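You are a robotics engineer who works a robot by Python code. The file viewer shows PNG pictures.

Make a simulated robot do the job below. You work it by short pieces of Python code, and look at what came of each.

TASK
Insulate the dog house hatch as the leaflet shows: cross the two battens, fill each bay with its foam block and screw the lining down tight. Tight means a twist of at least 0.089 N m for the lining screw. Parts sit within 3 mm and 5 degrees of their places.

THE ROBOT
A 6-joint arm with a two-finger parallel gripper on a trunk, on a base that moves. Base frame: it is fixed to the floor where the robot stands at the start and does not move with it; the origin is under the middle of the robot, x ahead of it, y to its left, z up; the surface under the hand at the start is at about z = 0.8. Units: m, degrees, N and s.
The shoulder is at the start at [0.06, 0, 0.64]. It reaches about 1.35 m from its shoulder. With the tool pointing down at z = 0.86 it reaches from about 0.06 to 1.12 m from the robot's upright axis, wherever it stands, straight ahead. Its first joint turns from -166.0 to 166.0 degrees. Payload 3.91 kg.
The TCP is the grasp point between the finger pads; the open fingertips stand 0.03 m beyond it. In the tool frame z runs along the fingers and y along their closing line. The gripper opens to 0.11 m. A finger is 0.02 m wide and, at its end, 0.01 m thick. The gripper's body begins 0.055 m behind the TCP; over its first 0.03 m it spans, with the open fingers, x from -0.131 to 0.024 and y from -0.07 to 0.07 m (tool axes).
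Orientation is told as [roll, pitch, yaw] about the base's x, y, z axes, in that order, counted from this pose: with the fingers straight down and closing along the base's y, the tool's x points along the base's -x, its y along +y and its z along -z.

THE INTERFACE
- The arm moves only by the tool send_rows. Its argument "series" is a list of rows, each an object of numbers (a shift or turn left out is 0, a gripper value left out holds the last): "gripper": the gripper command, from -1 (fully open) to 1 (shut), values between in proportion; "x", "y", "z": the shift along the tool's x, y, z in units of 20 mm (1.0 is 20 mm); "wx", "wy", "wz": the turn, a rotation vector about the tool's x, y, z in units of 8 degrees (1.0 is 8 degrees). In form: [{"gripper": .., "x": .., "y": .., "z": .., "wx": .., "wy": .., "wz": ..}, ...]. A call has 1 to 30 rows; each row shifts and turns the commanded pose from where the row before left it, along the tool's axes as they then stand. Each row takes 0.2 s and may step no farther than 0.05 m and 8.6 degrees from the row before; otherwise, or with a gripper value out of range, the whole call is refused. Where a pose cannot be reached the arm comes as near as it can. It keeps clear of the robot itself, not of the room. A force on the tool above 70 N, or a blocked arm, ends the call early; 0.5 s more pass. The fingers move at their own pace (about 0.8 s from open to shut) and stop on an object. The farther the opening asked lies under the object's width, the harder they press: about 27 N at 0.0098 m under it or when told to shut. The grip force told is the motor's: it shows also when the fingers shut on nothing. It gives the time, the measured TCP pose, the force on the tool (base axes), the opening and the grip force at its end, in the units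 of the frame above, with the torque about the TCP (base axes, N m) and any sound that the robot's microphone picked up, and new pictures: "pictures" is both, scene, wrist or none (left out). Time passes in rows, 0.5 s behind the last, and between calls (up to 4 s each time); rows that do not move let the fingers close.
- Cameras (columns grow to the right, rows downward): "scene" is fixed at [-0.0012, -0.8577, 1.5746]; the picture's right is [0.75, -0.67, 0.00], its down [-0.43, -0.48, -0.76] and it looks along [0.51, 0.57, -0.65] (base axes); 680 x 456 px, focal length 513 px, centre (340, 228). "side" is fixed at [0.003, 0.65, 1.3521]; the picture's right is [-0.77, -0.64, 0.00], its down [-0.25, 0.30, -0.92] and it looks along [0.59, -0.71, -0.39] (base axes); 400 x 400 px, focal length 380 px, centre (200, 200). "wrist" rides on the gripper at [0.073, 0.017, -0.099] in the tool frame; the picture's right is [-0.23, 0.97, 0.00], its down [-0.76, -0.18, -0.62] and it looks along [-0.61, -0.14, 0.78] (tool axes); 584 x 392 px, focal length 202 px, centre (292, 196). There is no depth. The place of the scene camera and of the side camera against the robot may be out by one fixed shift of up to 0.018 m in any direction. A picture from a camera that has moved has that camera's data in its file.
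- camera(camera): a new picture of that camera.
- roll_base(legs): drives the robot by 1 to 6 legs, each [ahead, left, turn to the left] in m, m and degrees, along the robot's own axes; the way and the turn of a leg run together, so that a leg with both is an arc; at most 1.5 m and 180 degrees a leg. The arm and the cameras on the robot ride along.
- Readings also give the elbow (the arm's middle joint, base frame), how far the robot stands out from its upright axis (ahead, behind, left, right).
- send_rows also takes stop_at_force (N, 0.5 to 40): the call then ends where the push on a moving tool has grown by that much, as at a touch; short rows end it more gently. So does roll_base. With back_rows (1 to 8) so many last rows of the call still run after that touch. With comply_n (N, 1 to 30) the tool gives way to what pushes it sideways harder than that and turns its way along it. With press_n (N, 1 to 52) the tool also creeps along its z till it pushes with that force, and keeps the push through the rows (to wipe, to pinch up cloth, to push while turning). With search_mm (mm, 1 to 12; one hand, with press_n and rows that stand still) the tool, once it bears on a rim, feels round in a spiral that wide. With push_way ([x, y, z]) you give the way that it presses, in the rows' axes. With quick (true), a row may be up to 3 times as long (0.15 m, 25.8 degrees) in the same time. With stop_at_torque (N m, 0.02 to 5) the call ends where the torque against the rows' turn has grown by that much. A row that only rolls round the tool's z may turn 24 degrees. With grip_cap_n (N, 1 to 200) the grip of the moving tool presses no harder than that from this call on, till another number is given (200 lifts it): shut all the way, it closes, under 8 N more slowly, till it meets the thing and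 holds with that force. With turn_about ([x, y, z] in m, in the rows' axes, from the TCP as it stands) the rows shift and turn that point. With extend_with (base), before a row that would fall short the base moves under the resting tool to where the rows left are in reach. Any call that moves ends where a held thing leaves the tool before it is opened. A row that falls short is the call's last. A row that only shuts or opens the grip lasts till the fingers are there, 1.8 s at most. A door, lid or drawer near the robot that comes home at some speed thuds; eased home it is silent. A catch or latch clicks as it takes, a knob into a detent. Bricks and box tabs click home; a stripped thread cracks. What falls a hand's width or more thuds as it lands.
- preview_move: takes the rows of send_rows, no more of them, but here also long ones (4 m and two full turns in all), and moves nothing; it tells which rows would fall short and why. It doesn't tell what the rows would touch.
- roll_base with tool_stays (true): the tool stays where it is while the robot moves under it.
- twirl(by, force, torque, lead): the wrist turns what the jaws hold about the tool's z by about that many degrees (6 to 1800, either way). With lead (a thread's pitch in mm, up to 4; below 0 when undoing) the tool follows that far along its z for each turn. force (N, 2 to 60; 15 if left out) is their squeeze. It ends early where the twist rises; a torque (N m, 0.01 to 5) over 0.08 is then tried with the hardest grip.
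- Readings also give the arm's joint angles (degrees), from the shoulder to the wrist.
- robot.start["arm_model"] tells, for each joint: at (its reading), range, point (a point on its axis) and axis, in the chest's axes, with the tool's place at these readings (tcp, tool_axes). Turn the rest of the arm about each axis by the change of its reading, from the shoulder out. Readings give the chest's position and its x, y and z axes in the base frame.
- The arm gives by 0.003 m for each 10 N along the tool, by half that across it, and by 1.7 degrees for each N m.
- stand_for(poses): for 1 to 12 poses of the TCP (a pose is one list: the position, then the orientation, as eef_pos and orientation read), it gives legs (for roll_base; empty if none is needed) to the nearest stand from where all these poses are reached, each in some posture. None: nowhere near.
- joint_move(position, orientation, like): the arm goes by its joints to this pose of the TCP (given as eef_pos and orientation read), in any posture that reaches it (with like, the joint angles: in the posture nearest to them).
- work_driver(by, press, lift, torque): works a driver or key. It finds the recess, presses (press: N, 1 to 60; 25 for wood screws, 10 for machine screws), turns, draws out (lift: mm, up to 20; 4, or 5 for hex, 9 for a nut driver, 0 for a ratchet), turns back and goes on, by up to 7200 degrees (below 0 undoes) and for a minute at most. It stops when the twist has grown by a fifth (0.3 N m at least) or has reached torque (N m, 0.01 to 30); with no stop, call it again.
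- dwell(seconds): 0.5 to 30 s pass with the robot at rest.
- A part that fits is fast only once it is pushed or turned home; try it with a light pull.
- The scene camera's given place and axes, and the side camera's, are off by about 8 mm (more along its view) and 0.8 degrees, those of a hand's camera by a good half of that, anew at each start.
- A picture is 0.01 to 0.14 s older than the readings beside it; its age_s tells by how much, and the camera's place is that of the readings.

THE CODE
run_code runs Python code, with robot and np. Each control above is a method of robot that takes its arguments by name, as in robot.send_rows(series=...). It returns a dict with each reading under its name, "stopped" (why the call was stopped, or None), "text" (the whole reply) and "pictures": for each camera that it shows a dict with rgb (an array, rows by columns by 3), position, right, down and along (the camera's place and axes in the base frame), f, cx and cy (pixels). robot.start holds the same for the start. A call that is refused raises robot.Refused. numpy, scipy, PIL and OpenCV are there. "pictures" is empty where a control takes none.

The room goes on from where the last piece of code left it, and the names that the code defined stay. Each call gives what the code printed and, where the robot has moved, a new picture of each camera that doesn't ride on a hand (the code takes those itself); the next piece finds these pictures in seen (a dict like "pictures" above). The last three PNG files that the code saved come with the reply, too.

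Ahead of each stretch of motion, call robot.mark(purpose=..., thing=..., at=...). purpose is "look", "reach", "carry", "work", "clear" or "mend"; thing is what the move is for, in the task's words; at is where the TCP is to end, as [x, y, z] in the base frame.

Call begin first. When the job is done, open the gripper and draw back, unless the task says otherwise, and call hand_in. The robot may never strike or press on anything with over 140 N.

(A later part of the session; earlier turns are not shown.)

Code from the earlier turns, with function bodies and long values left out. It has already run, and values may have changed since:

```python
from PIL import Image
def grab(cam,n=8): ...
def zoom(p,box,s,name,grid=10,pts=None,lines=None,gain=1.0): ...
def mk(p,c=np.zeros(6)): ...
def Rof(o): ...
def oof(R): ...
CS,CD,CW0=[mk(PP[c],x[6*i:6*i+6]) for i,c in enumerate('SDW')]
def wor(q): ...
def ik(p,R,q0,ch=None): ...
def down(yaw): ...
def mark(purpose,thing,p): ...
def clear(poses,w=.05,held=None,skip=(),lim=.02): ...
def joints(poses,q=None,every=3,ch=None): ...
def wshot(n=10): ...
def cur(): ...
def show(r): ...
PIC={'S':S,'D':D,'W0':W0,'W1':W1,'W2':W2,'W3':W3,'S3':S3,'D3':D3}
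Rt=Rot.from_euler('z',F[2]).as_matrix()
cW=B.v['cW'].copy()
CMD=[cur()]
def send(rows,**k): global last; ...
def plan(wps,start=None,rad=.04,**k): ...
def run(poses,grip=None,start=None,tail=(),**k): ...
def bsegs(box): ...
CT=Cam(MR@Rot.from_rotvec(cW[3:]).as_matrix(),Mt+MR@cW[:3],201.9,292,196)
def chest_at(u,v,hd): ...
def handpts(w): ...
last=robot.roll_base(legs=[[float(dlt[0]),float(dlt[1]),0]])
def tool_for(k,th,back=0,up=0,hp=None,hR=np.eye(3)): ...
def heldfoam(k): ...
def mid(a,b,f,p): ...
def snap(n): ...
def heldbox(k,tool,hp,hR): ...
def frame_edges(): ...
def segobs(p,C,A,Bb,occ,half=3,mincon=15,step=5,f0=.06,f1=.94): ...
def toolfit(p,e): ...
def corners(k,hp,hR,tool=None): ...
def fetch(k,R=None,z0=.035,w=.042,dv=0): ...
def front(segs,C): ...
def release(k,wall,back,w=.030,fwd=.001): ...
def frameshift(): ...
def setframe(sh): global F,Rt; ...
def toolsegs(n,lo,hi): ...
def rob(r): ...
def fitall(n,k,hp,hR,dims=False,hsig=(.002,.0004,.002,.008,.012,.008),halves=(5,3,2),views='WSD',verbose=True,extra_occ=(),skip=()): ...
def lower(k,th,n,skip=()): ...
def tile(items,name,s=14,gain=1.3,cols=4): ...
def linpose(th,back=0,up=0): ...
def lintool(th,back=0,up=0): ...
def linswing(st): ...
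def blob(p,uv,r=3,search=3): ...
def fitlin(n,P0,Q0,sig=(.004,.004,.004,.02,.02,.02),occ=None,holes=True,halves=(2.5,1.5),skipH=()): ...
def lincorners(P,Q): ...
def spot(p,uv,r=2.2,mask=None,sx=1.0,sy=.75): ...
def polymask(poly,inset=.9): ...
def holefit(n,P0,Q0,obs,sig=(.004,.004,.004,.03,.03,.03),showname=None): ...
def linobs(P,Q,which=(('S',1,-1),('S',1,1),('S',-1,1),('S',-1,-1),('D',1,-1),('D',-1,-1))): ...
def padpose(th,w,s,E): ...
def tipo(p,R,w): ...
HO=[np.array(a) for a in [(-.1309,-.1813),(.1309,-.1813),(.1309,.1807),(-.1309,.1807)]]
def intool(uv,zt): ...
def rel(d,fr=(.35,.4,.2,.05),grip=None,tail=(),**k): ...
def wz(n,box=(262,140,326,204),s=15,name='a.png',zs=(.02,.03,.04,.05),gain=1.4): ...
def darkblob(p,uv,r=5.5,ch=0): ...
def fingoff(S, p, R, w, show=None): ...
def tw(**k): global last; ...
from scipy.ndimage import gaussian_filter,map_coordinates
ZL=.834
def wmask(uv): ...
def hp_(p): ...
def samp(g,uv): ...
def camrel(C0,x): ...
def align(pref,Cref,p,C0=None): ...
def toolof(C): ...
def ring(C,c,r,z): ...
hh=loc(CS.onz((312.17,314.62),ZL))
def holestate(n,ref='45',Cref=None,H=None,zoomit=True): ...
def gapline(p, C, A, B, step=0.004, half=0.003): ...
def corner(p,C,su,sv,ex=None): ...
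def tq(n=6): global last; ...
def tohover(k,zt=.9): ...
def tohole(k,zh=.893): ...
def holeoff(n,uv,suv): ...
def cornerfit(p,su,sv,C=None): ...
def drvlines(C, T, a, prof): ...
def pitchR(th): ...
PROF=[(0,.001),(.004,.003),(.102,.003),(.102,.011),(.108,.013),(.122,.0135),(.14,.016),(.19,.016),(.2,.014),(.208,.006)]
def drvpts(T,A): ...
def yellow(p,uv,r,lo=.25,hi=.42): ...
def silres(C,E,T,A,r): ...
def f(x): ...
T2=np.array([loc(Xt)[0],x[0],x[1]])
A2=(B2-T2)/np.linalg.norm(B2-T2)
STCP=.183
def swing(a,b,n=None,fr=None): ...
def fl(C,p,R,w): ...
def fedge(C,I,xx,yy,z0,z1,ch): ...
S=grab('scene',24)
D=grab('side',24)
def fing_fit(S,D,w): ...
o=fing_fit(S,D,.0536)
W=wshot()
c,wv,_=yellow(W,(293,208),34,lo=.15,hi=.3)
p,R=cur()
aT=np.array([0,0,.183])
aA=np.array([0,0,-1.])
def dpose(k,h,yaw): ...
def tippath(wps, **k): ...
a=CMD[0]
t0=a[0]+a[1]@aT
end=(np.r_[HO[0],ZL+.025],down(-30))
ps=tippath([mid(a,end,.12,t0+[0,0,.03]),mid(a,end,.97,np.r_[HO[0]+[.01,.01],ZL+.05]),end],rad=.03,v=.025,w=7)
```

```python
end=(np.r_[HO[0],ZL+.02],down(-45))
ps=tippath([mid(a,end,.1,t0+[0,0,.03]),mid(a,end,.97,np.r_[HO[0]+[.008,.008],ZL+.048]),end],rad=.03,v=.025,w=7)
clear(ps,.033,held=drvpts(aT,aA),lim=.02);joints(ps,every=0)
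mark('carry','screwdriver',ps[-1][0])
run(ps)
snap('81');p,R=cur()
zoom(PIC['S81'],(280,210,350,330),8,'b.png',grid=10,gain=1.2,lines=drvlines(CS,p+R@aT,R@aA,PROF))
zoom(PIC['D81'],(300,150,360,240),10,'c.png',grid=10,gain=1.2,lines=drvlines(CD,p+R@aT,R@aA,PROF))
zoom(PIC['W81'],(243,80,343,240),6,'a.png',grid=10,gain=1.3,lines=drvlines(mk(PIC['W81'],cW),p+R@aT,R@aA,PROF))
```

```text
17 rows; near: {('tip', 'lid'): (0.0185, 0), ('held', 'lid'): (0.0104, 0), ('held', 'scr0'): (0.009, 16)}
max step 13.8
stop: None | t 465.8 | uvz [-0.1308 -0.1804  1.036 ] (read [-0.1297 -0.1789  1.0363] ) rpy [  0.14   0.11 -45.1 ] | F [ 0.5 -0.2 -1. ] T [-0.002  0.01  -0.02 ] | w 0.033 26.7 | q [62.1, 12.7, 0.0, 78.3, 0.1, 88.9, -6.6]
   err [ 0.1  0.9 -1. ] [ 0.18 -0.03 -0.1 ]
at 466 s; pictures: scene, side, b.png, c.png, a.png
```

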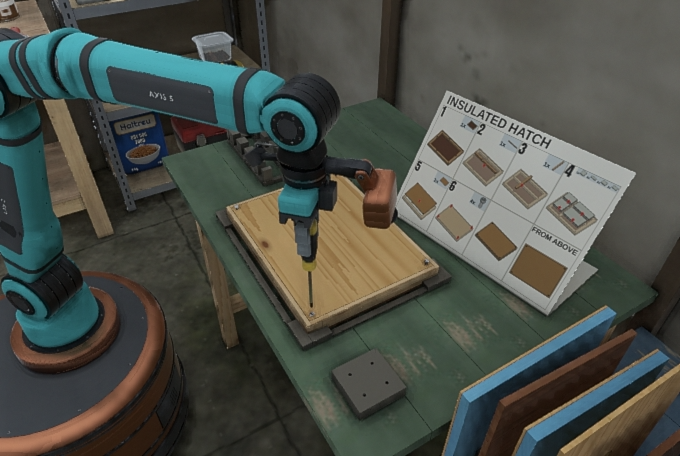

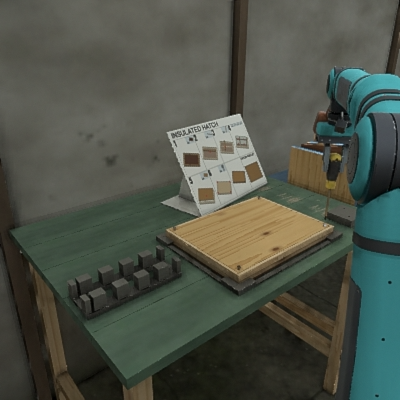

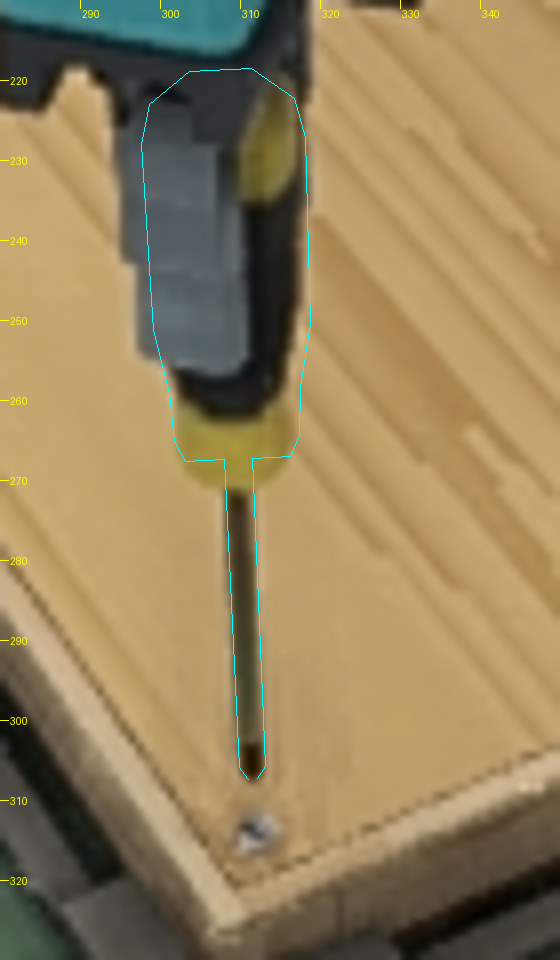

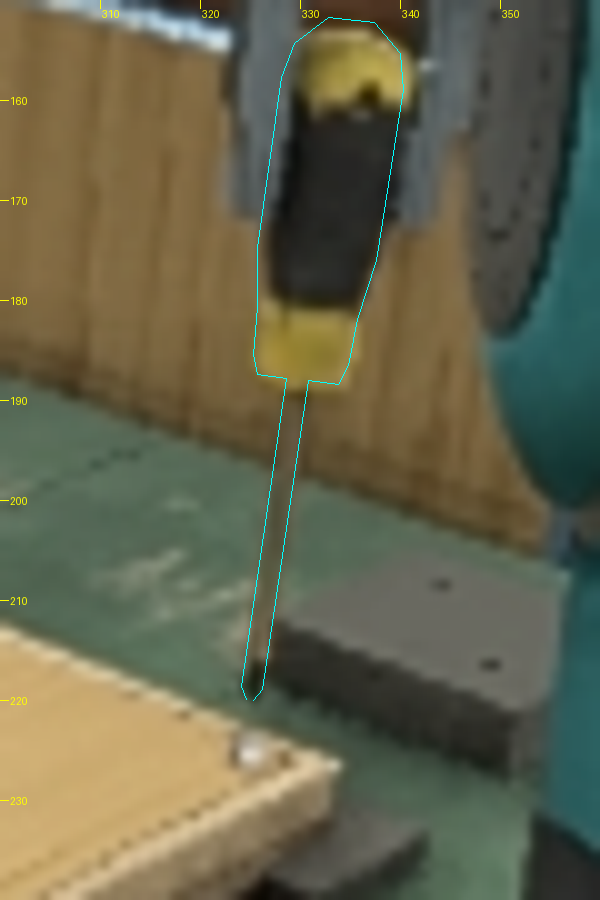

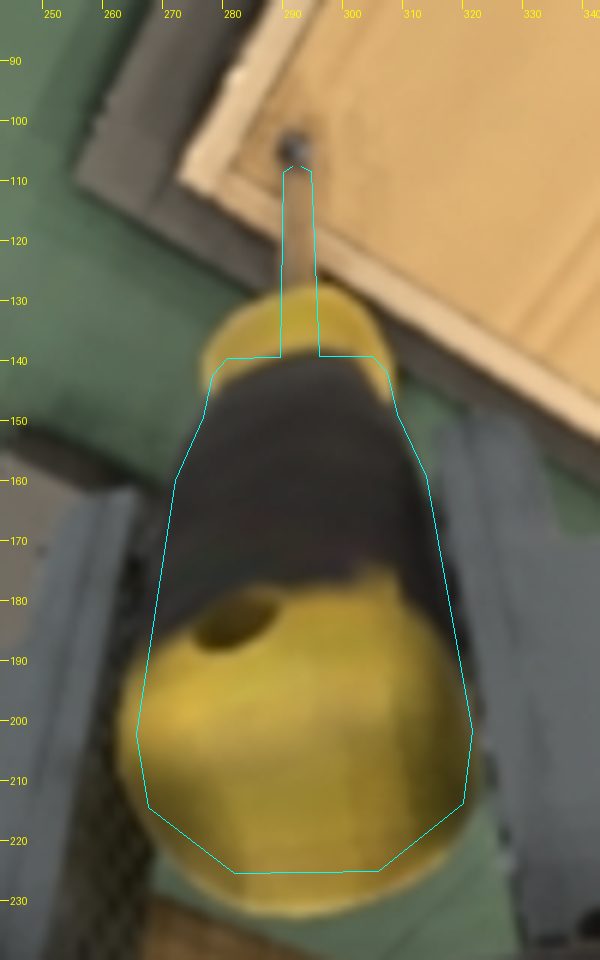

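```python
def shankline(I,C,T,A,s0=.002,s1=.08,half=4):
    g=I['rgb'].astype(float)[...,0];a=C.proj(wor(T+A*s0));b=C.proj(wor(T+A*s1));t=(b-a)/np.linalg.norm(b-a);nn=np.array([-t[1],t[0]]);ss=np.arange(-half,half+.01,.1);P_=[]
    for f_ in np.linspace(0,1,20):
        c=a+(b-a)*f_;v=map_coordinates(g,[c[1]+ss*nn[1]-.5,c[0]+ss*nn[0]-.5],order=1)
        bg=np.interp(ss,[-half,half],[v[:6].mean(),v[-6:].mean()]);d=bg-v;wt=np.clip(d/d.max()-.3,0,.4)
        P_.append((f_,(wt*ss).sum()/wt.sum(),d.max()))
    P_=np.array(P_);k=P_[:,2]>25;co=np.polyfit(P_[k,0],P_[k,1],1)
    return a+nn*co[1],b+nn*(co[0]+co[1]),k.sum()
S=grab('scene',24);D=grab('side',24)
a_,b_,n=shankline(S,CS,p+R@aT,R@aA);print(a_,b_,n,CS.proj(wor(p+R@aT+R@aA*.002)),CS.proj(wor(p+R@aT+R@aA*.08)))
dirv=(a_-b_)/np.linalg.norm(a_-b_)
zoom(S,(298,294,326,322),32,'a.png',grid=2,gain=1.2,lines=[(b_,a_+dirv*12)],pts=[CS.proj(wor(hh+[0,0,z])) for z in (0,.004)])
W=grab('wrist',24)
zoom(W,(278,92,308,122),30,'b.png',grid=2,gain=1.3,pts=[CT.proj(np.array([0,0,z])) for z in (.183,.198,.202)])
zoom(D,(312,208,338,234),34,'c.png',grid=2,gain=1.3,pts=[CD.proj(wor(p+R@[0,0,z])) for z in (.183,.198)]+[CD.proj(wor(hh+[0,0,.004]))])
```

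```text
[311.4299 306.6268] [309.8979 276.5433] 20 [311.5766 306.6201] [310.2072 276.5292]
at 466 s; pictures: a.png, b.png, c.png
```

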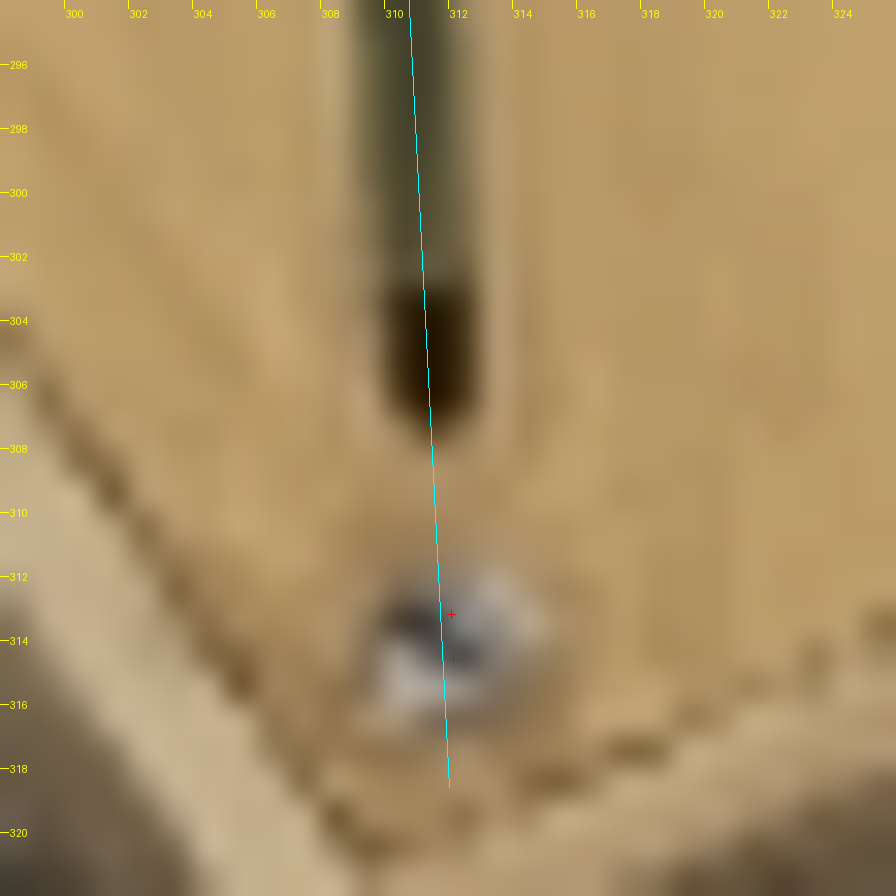

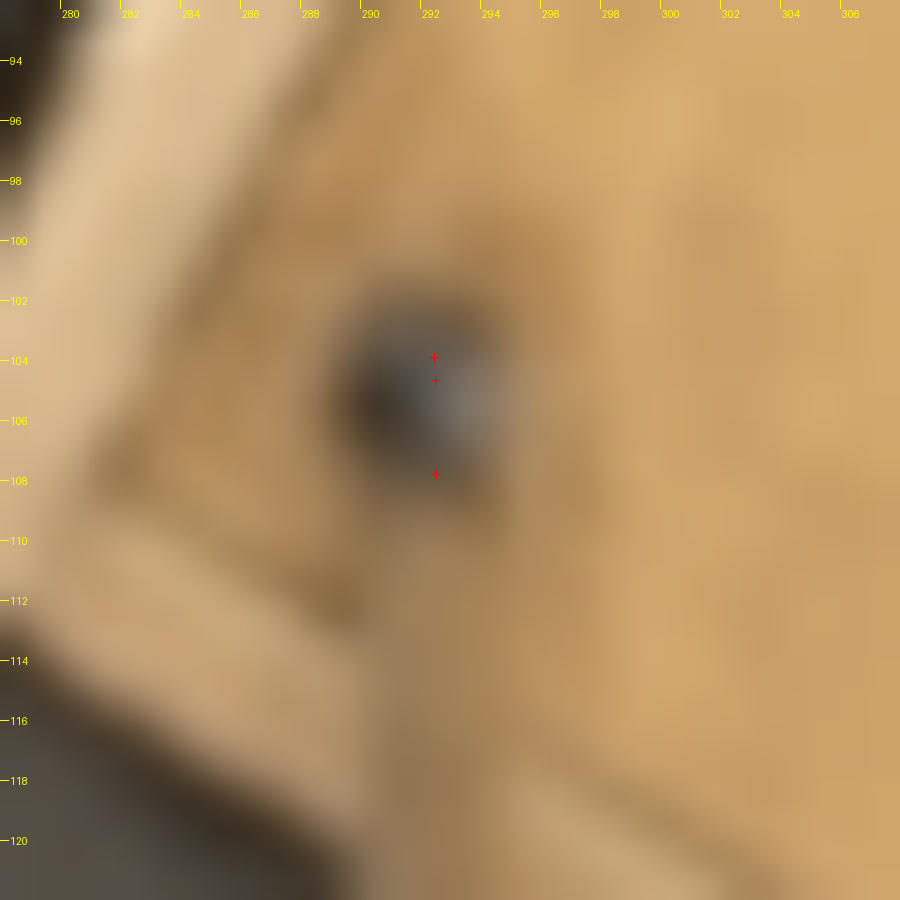

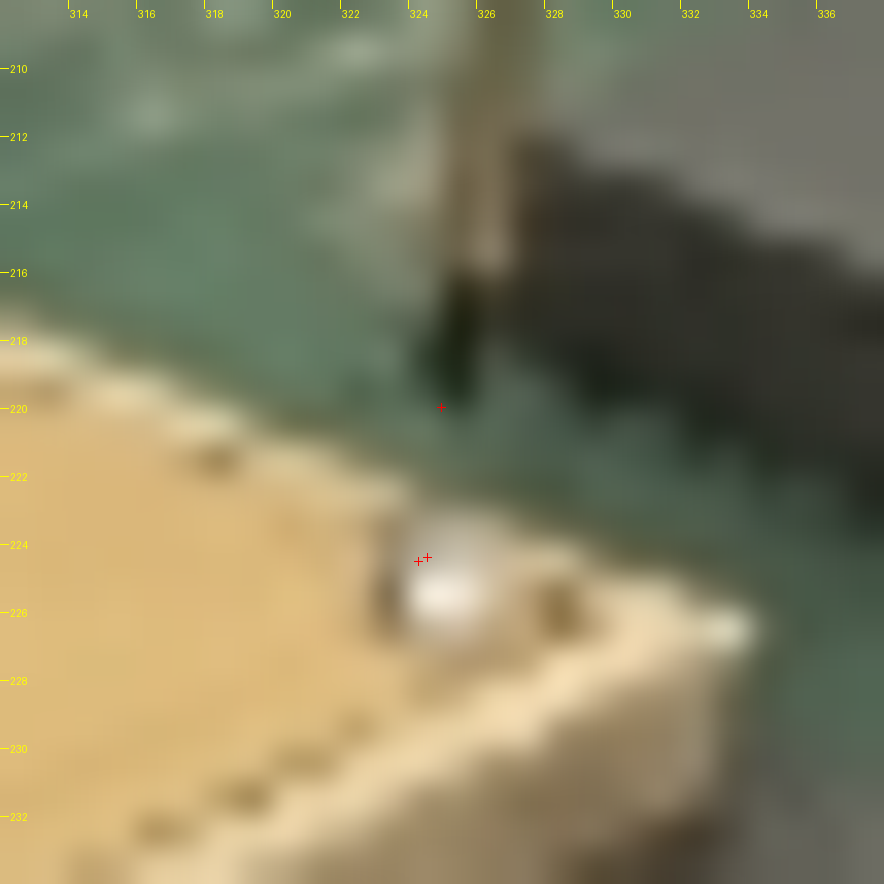

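```python
rel((-.0005,-.0003,.009),fr=(.4,.4,.2))
def wd(**k):
    global last
    r=robot.work_driver(**k); last=r; show(r); CMD[0]=cur(); print({a:b for a,b in r.items() if a not in('text','pictures','eef_pos','orientation','joint angles','elbow','chest axes','chest position','stands out','robot x, y, heading')}); return r
mark('work','lining screw',np.r_[HO[0],ZL+.002+.183])
r=wd(by=360,press=10,lift=4,torque=.13)
snap('82');p,R=cur()
zoom(PIC['S82'],(280,210,350,330),8,'b.png',grid=10,gain=1.2,lines=drvlines(CS,p+R@aT,R@aA,PROF))
zoom(PIC['W82'],(243,80,343,240),6,'a.png',grid=10,gain=1.3,lines=drvlines(mk(PIC['W82'],cW),p+R@aT,R@aA,PROF))
```

```text
stop: None | t 467.4 | uvz [-0.1313 -0.1822  1.0275] (read [-0.1309 -0.1802  1.0271] ) rpy [  0.14   0.07 -45.01] | F [-0.4  0.6 -1.9] T [-0.011 -0.053  0.   ] | w 0.033 27.1 | q [62.1, 12.7, 0.0, 79.2, 0.2, 88.0, -6.6]
   err [-0.6 -0.6 -0.2] [ 0.09 -0.04  0.02]
stop: the twist has grown | t 488.3 | uvz [-0.1321 -0.1815  1.0182] (read [-0.1314 -0.1816  1.019 ] ) rpy [   0.26    0.34 -137.03] | F [-0.1  0.2 -0.1] T [ 0.003  0.041 -0.02 ] | w 0.033 27.0 | q [62.3, 12.6, 0.0, 80.3, 0.5, 86.8, 85.2]
   > turned: 16.0
   > stopped: the twist has grown
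{'stopped': 'the twist has grown', 'time': 488.3, 'ft_force': [-0.1, 0.2, -0.1], 'wrist_torque': [0.01, 0.04, -0.02], 'gripper_width': 0.033, 'finger_force': 27.0, 'turned': 16.0}
at 488 s; pictures: scene, side, b.png, a.png
```

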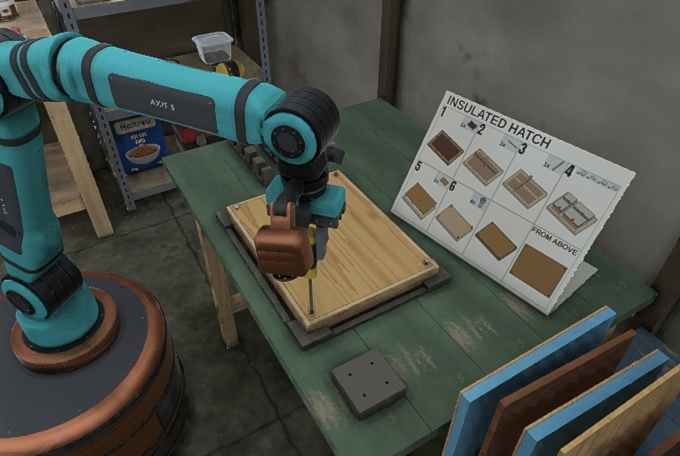

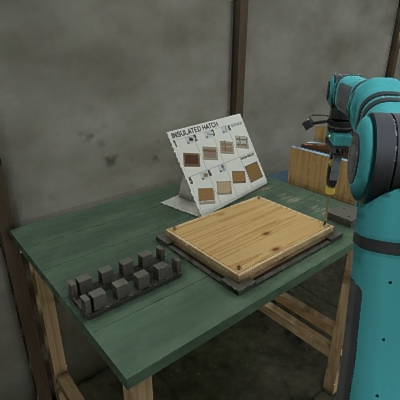

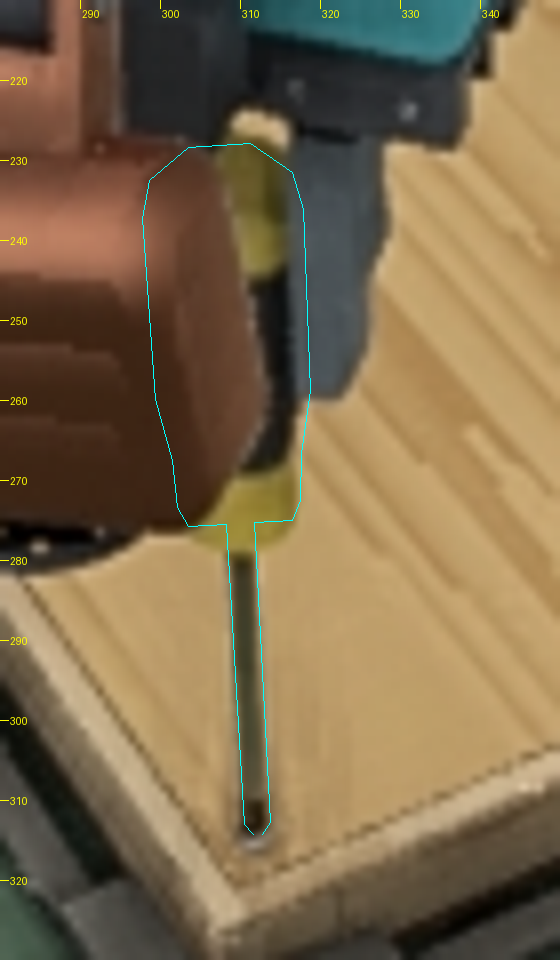

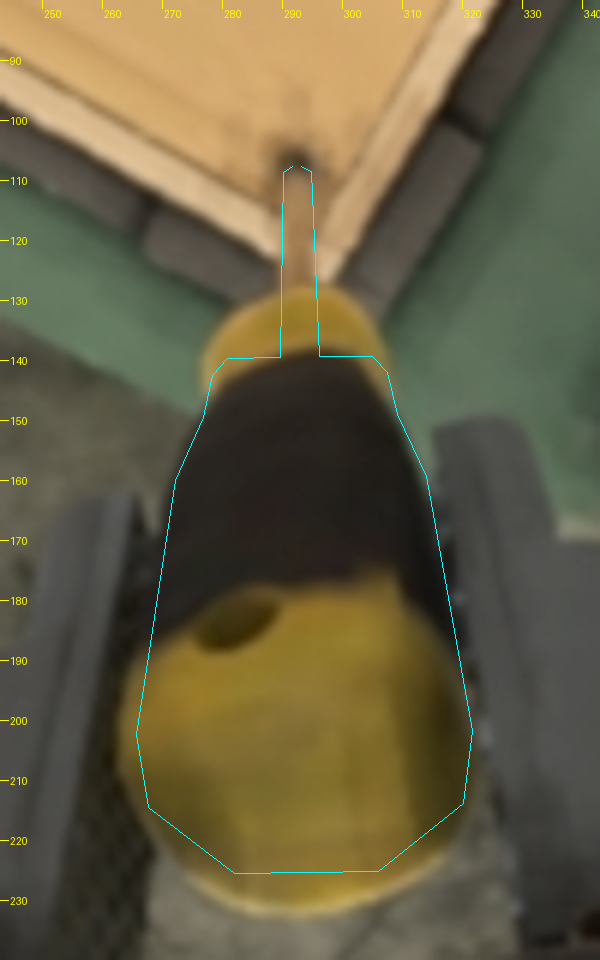

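```python
q0=last['joint angles'][6]
r=send([{},{},{}]+[{'wz':1/8}]*12,press_n=9,stop_at_torque=.13)
print('turned',round(last['joint angles'][6]-q0,1))
```

```text
stop: stopped in row 6: the torque grew by the amount asked; the commanded pose is now the measured one | t 490.1 | uvz [-0.1327 -0.1826  1.0189] (read [-0.1315 -0.1813  1.019 ] ) rpy [   0.28    0.29 -138.41] | F [ 0.   0.  -1.7] T [-0.016 -0.023  0.02 ] | w 0.033 27.1 | q [62.3, 12.6, 0.0, 80.3, 0.5, 86.7, 86.5]
   > stopped in row 6: the torque grew by the amount asked; the commanded pose is now the measured one
turned 1.3
at 490 s; pictures: scene, side
```

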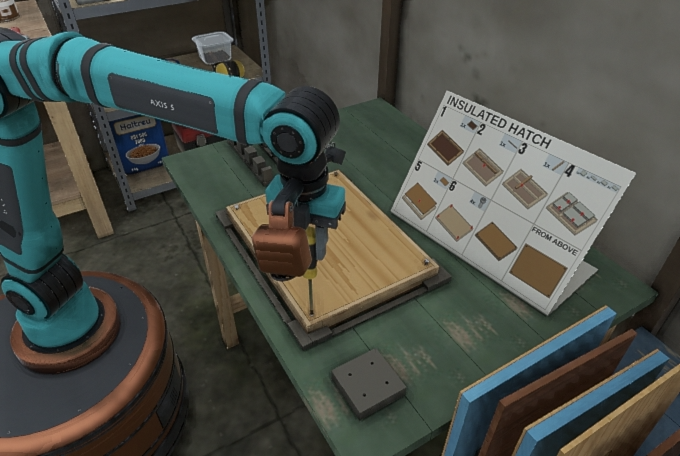

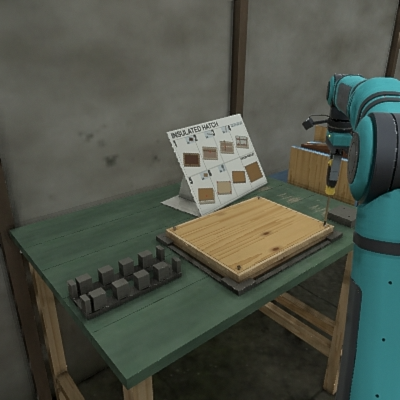

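```python
def todrv(k,h=.021,yaw=-45):
    a=CMD[0];t0=a[0]+a[1]@aT;end=(np.r_[HO[k],ZL+h],down(yaw))
    return tippath([mid(a,end,0,np.r_[t0[:2],ZL+.045]),mid(a,end,1,np.r_[HO[k],ZL+.045]),end],rad=.025,v=.035,w=8.3)
def tipcheck(n,k,htop,box=14):
    snap(n);p,R=cur();S=grab('scene',24);D=grab('side',24);W=PIC['W'+n];PIC['S'+n]=S;PIC['D'+n]=D
    top=np.r_[HO[k],ZL+htop];ims=[]
    for C,I in ((CS,S),(CD,D),(mk(W,cW),W)):
        c=C.proj(wor(top));bx=(int(c[0])-box//2-2,int(c[1])-box-2,int(c[0])+box//2+3,int(c[1])+box//2) if I is not W else (283,96,302,119)
        T=p+R@aT
        zoom(I,bx,24,'t.png',grid=2,gain=1.25,pts=[c,C.proj(wor(T)),C.proj(wor(T+R[:,2]*(T[2]-top[2])))]);ims.append(np.array(Image.open('t.png')))
    hmax=max(i.shape[0] for i in ims);Image.fromarray(np.hstack([np.pad(i,((0,hmax-i.shape[0]),(0,6),(0,0))) for i in ims])).save('tip.png')
    try:
        a_,b_,nn=shankline(S,CS,p+R@aT,R@aA);print('scene shank',a_.round(2),b_.round(2),nn,'model',CS.proj(wor(p+R@aT+R@aA*.002)).round(2),'head',CS.proj(wor(top)).round(2))
    except Exception as e: print(e)
    print('screw top in tool',(R.T@(top-p)*1000).round(1))
ps=todrv(1);clear(ps[1:],.033,held=drvpts(aT,aA),lim=.02);joints(ps,every=0)
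for pp,RR in ps[:3]: print((pp+RR@aT).round(4),oof(RR).round(1))
mark('reach','lining screw',ps[-1][0])
run(ps)
tipcheck('83',1,.009)
```

```text
14 rows; near: {('held', 'scr1'): (0.01, 13)}
max step 7.2
[-0.1314 -0.1827  0.8478] [   0.3    0.3 -138.4]
[-0.1294 -0.1827  0.8715] [   0.3    0.3 -137.7]
[-0.1076 -0.1826  0.879 ] [   0.3    0.3 -129.9]
stop: None | t 493.5 | uvz [ 0.1319 -0.1794  1.0383] (read [ 0.1331 -0.1784  1.039 ] ) rpy [  0.15  -0.31 -45.  ] | F [-0.4  0.7 -0.7] T [-0.018 -0.013  0.01 ] | w 0.033 26.8 | q [48.9, 34.9, 0.0, 44.2, 0.0, 100.3, 6.4]
   err [1.  1.9 0.3] [-0.11 -0.32 -0.  ]
scene shank [427.75 254.68] [431.98 224.92] 12 model [427.64 254.66] head [426.47 260.62]
screw top in tool [  0.5  -2.6 195.3]
at 494 s; pictures: scene, side, t.png, tip.png
```

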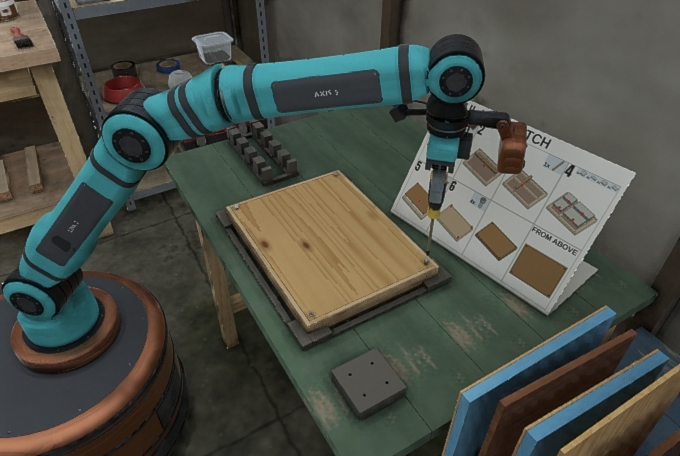

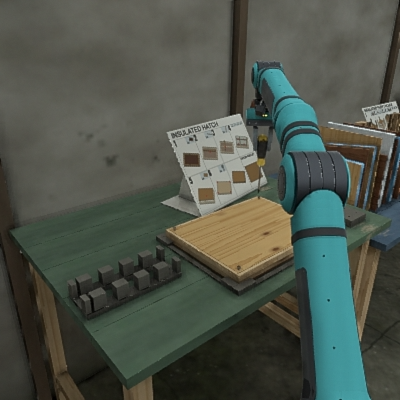

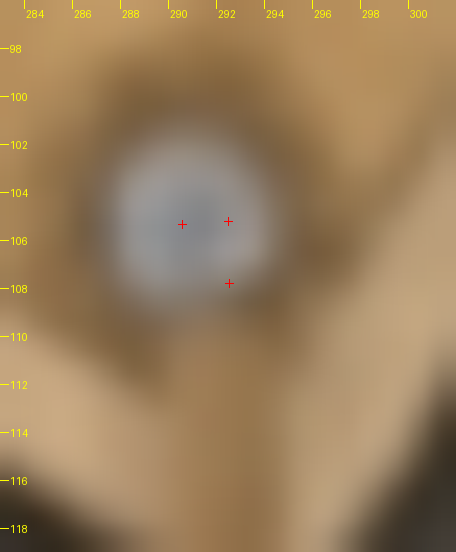

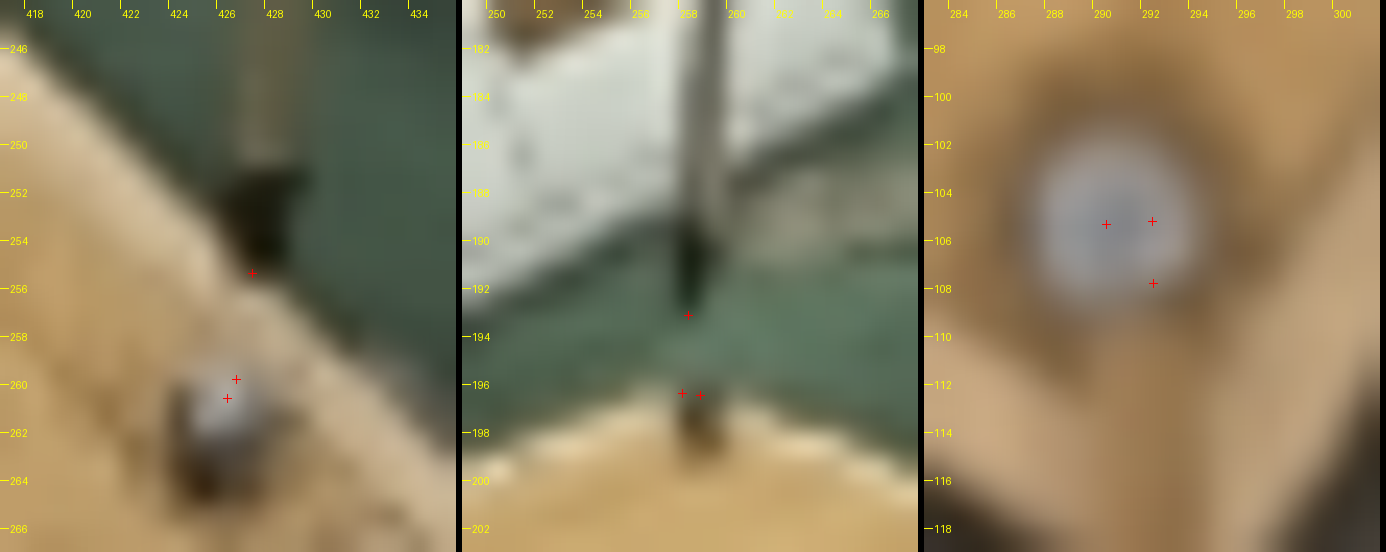

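```python
rel((.0005,-.0023,.007),fr=(.4,.4,.2))
mark('work','lining screw',np.r_[HO[1],ZL+.002+.183])
r=wd(by=3600,press=10,lift=4,torque=.15)
print('tip over lining',round(cur()[0][2]-.183-ZL,4))
```

```text
stop: None | t 494.5 | uvz [ 0.1294 -0.1809  1.0315] (read [ 0.1297 -0.1804  1.0317] ) rpy [  0.02  -0.31 -45.02] | F [-0.3 -0.4  0.2] T [0.004 0.031 0.01 ] | w 0.033 27.1 | q [49.1, 34.5, 0.0, 45.5, 0.0, 99.4, 6.3]
   err [0.1 1.2 0.4] [-0.18 -0.14 -0.02]
stop: None | t 553.7 | uvz [ 0.1292 -0.1818  1.0255] (read [ 0.1321 -0.1817  1.0255] ) rpy [   0.1     0.44 -154.43] | F [-0.1  1.  -0.9] T [ 0.    0.   -0.03] | w 0.033 26.5 | q [49.2, 34.4, 0.0, 46.3, 0.4, 98.7, 115.8]
   > turned: 800.0
{'stopped': None, 'time': 553.7, 'ft_force': [0.1, 1.0, -0.9], 'wrist_torque': [0.0, 0.0, -0.03], 'gripper_width': 0.033, 'finger_force': 26.5, 'turned': 800.0}
tip over lining 0.0085
at 554 s; pictures: scene, side
```

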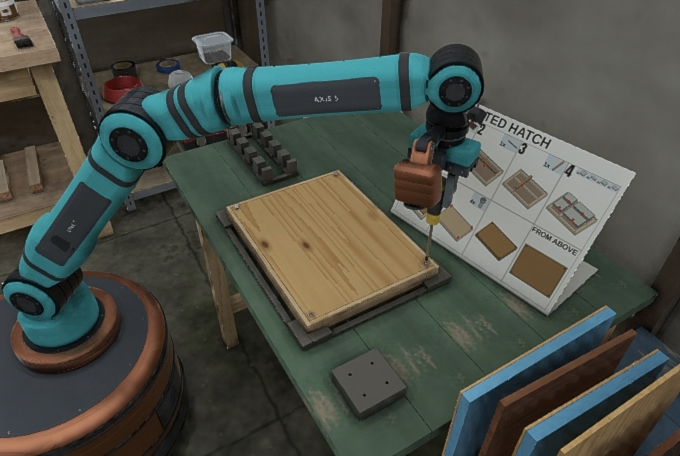

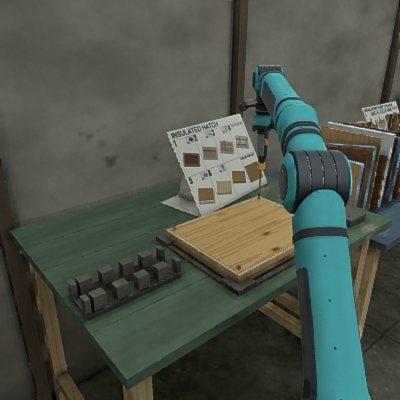

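```python
print(last['text'])
tipcheck('84',1,.007)
```

```text
time: 553.7
eef_pos: [0.6129, -0.4238, 1.0255]
orientation: [0.1, 0.5, -164.9]
ft_force: [0.1, 1.0, -0.9]
wrist_torque: [0.0, 0.0, -0.03]
gripper_width: 0.033
finger_force: 26.5
joint angles: [49.2, 34.4, 0.0, 46.3, 0.4, 98.7, 115.8]
elbow: [0.2581, -0.015, 1.105]
robot x, y, heading: [-0.0446, 0.2671, -0.1]
stands out: [0.759, 0.305, 0.305, 0.768]
chest position: [0.0156, 0.2655, 0.6383]
chest axes: [[1.0, -0.0011, -0.0041], [0.0012, 1.0, 0.0036], [0.0041, -0.0036, 1.0]]
turned: 800.0
scene shank [426.09 260.14] [431.1  231.09] 10 model [426.51 260.2 ] head [426.36 261.33]
screw top in tool [  0.3  -0.1 184.5]
at 554 s; pictures: t.png, tip.png
```

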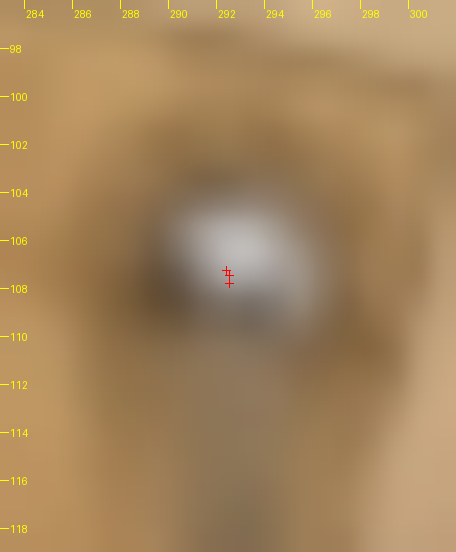

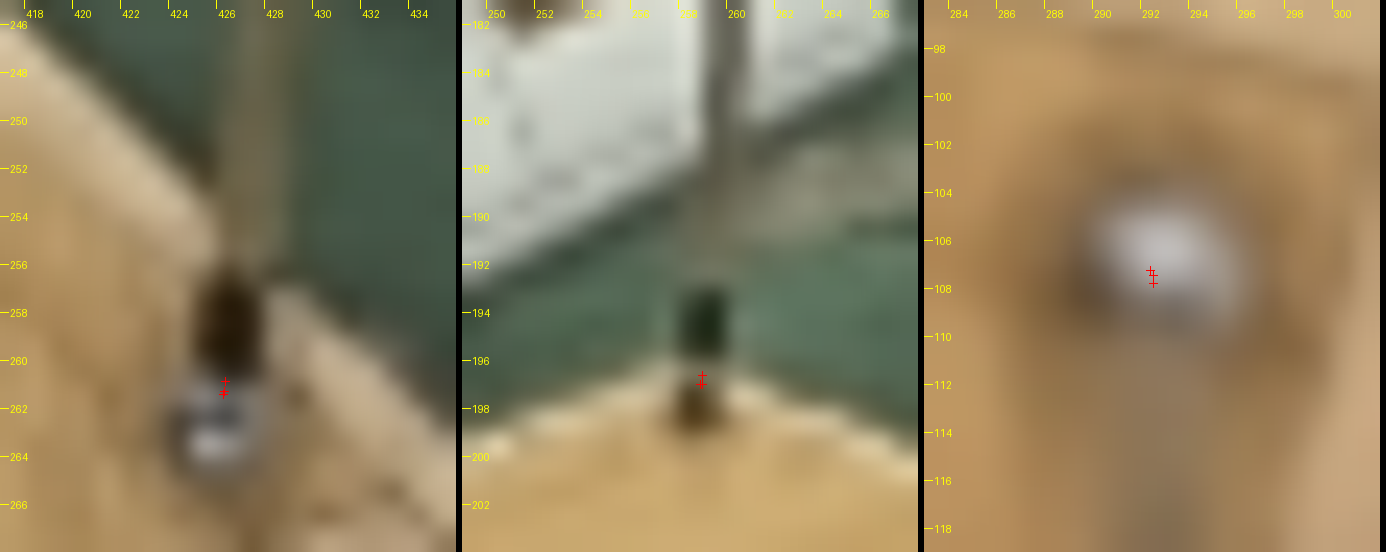

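```python
r=wd(by=3600,press=10,lift=4,torque=.15)
print('tip over lining',round(cur()[0][2]-.183-ZL,4),round(last['eef_pos'][2]-.183-ZL,4))
tipcheck('85',1,.004)
```

```text
stop: the twist has grown | t 571.8 | uvz [ 0.1308 -0.1818  1.0187] (read [ 0.1304 -0.1803  1.0177] ) rpy [   0.22    0.41 -143.92] | F [0.2 0.2 0.2] T [ 0.024  0.035 -0.02 ] | w 0.033 27.0 | q [49.2, 34.2, 0.0, 47.5, 0.5, 97.7, 105.2]
   > turned: 347.0
   > stopped: the twist has grown
{'stopped': 'the twist has grown', 'time': 571.8, 'ft_force': [0.2, 0.2, 0.2], 'wrist_torque': [0.03, 0.03, -0.02], 'gripper_width': 0.033, 'finger_force': 27.0, 'turned': 347.0}
tip over lining 0.0017 0.0007
scene shank [426.36 262.29] [430.75 233.41] 8 model [426.78 262.36] head [426.19 262.39]
screw top in tool [ -0.9  -1.  180.7]
at 572 s; pictures: scene, side, t.png, tip.png
```

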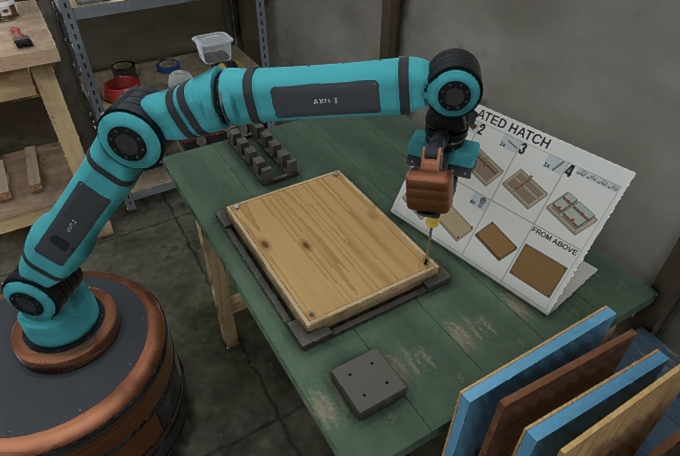

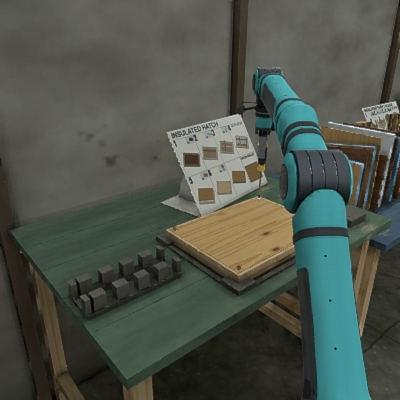

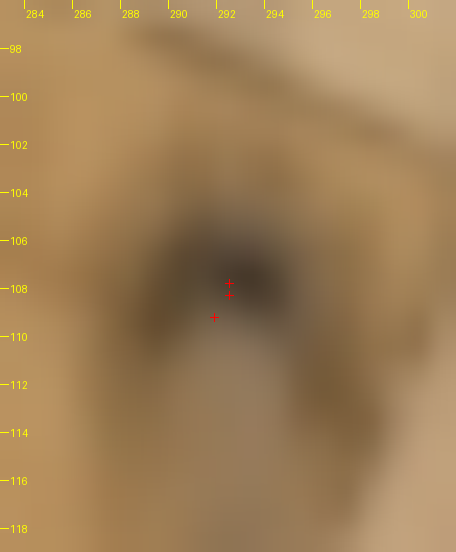

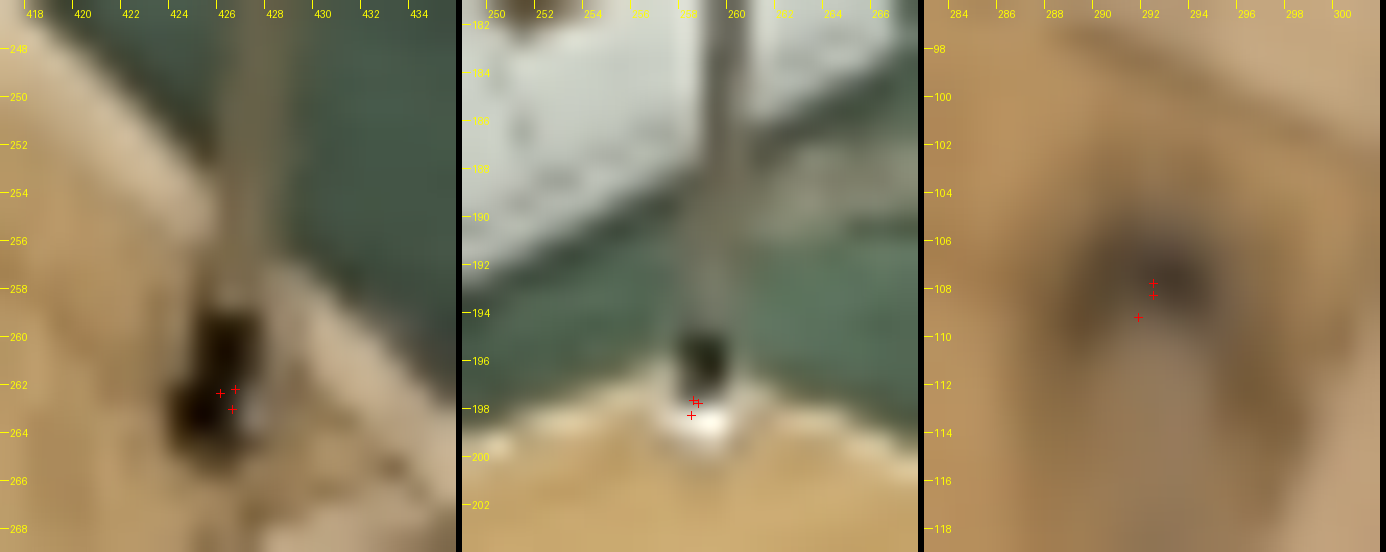

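```python
def confirm():
    q0=last['joint angles'][6]
    r=send([{},{},{}]+[{'wz':1.2/8}]*12,press_n=9,stop_at_torque=.13)
    print('confirm turned',round(last['joint angles'][6]-q0,1));return r['stopped'] is not None and 'torque grew' in r['stopped']
ok=confirm()
if ok:
    ps=todrv(2);clear(ps[1:],.033,held=drvpts(aT,aA),lim=.02);joints(ps,every=0)
    mark('reach','lining screw',ps[-1][0])
    run(ps)
    tipcheck('86',2,.0085)
```

```text
stop: stopped in row 10: the torque grew by the amount asked; the commanded pose is now the measured one | t 574.2 | uvz [ 0.1292 -0.1808  1.0183] (read [ 0.1303 -0.1803  1.0177] ) rpy [   0.29    0.57 -149.3 ] | F [-0.7  0.3  0.7] T [0.038 0.017 0.05 ] | w 0.033 27.2 | q [49.2, 34.1, 0.0, 47.6, 0.5, 97.6, 110.7]
   > stopped in row 10: the torque grew by the amount asked; the commanded pose is now the measured one
confirm turned 5.5
16 rows; near: {('held', 'scr2'): (0.01, 15)}
max step 6.4
stop: None | t 578.2 | uvz [0.1324 0.179  1.0378] (read [0.1338 0.1795 1.0383] ) rpy [  0.18   0.03 -45.53] | F [ 0.8 -0.1 -0.8] T [ 0.004 -0.02  -0.01 ] | w 0.033 26.7 | q [26.8, 14.5, 0.0, 75.6, 0.3, 89.6, 29.1]
   err [ 1.5 -1.7 -0.2] [ 0.15 -0.11 -0.53]
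scene shank [337.42 167.89] [336.13 140.32] 3 model [336.69 167.89] head [335.79 172.68]
screw top in tool [  2.2  -0.5 195.3]
at 578 s; pictures: scene, side, t.png, tip.png
```

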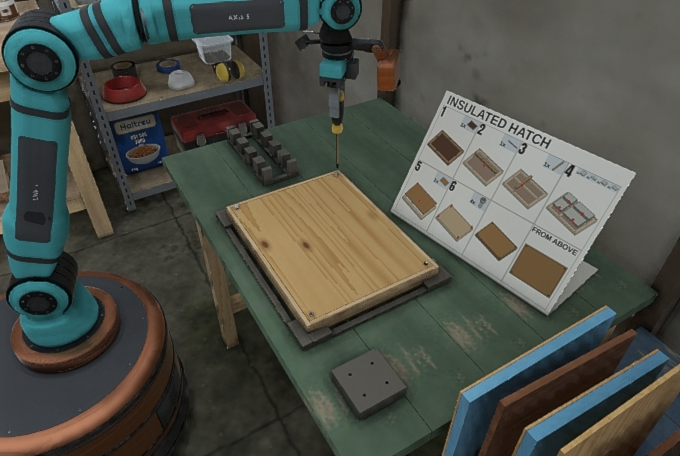

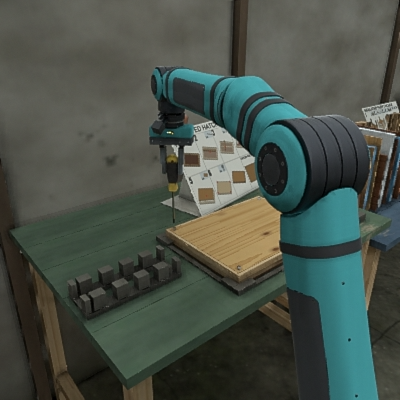

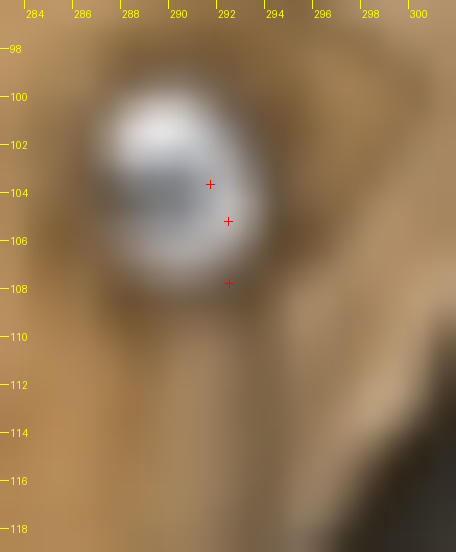

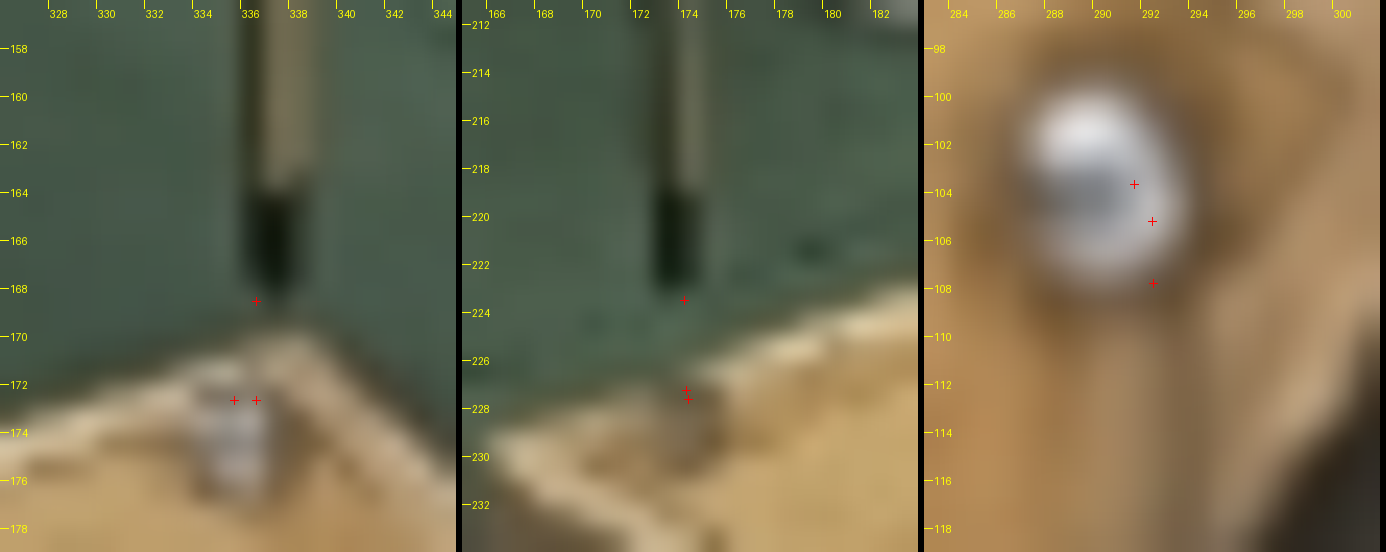

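```python
rel((.003,-.0028,.007),fr=(.4,.4,.2))
tipcheck('87',2,.0085)
```

```text
stop: None | t 579.0 | uvz [0.129  0.1793 1.0315] (read [0.1288 0.1801 1.031 ] ) rpy [  0.31   0.02 -45.5 ] | F [-0.3 -0.3 -0.4] T [-0.033  0.014 -0.05 ] | w 0.033 27.0 | q [26.9, 14.1, 0.0, 76.9, 0.3, 88.8, 29.1]
   err [ 1.7 -1.1  0.6] [ 0.19 -0.17 -0.34]
scene shank [335.99 170.27] [335.49 142.91] 3 model [335.48 170.27] head [335.79 172.68]
screw top in tool [ -0.4   1.4 189. ]
at 579 s; pictures: scene, side, t.png, tip.png
```

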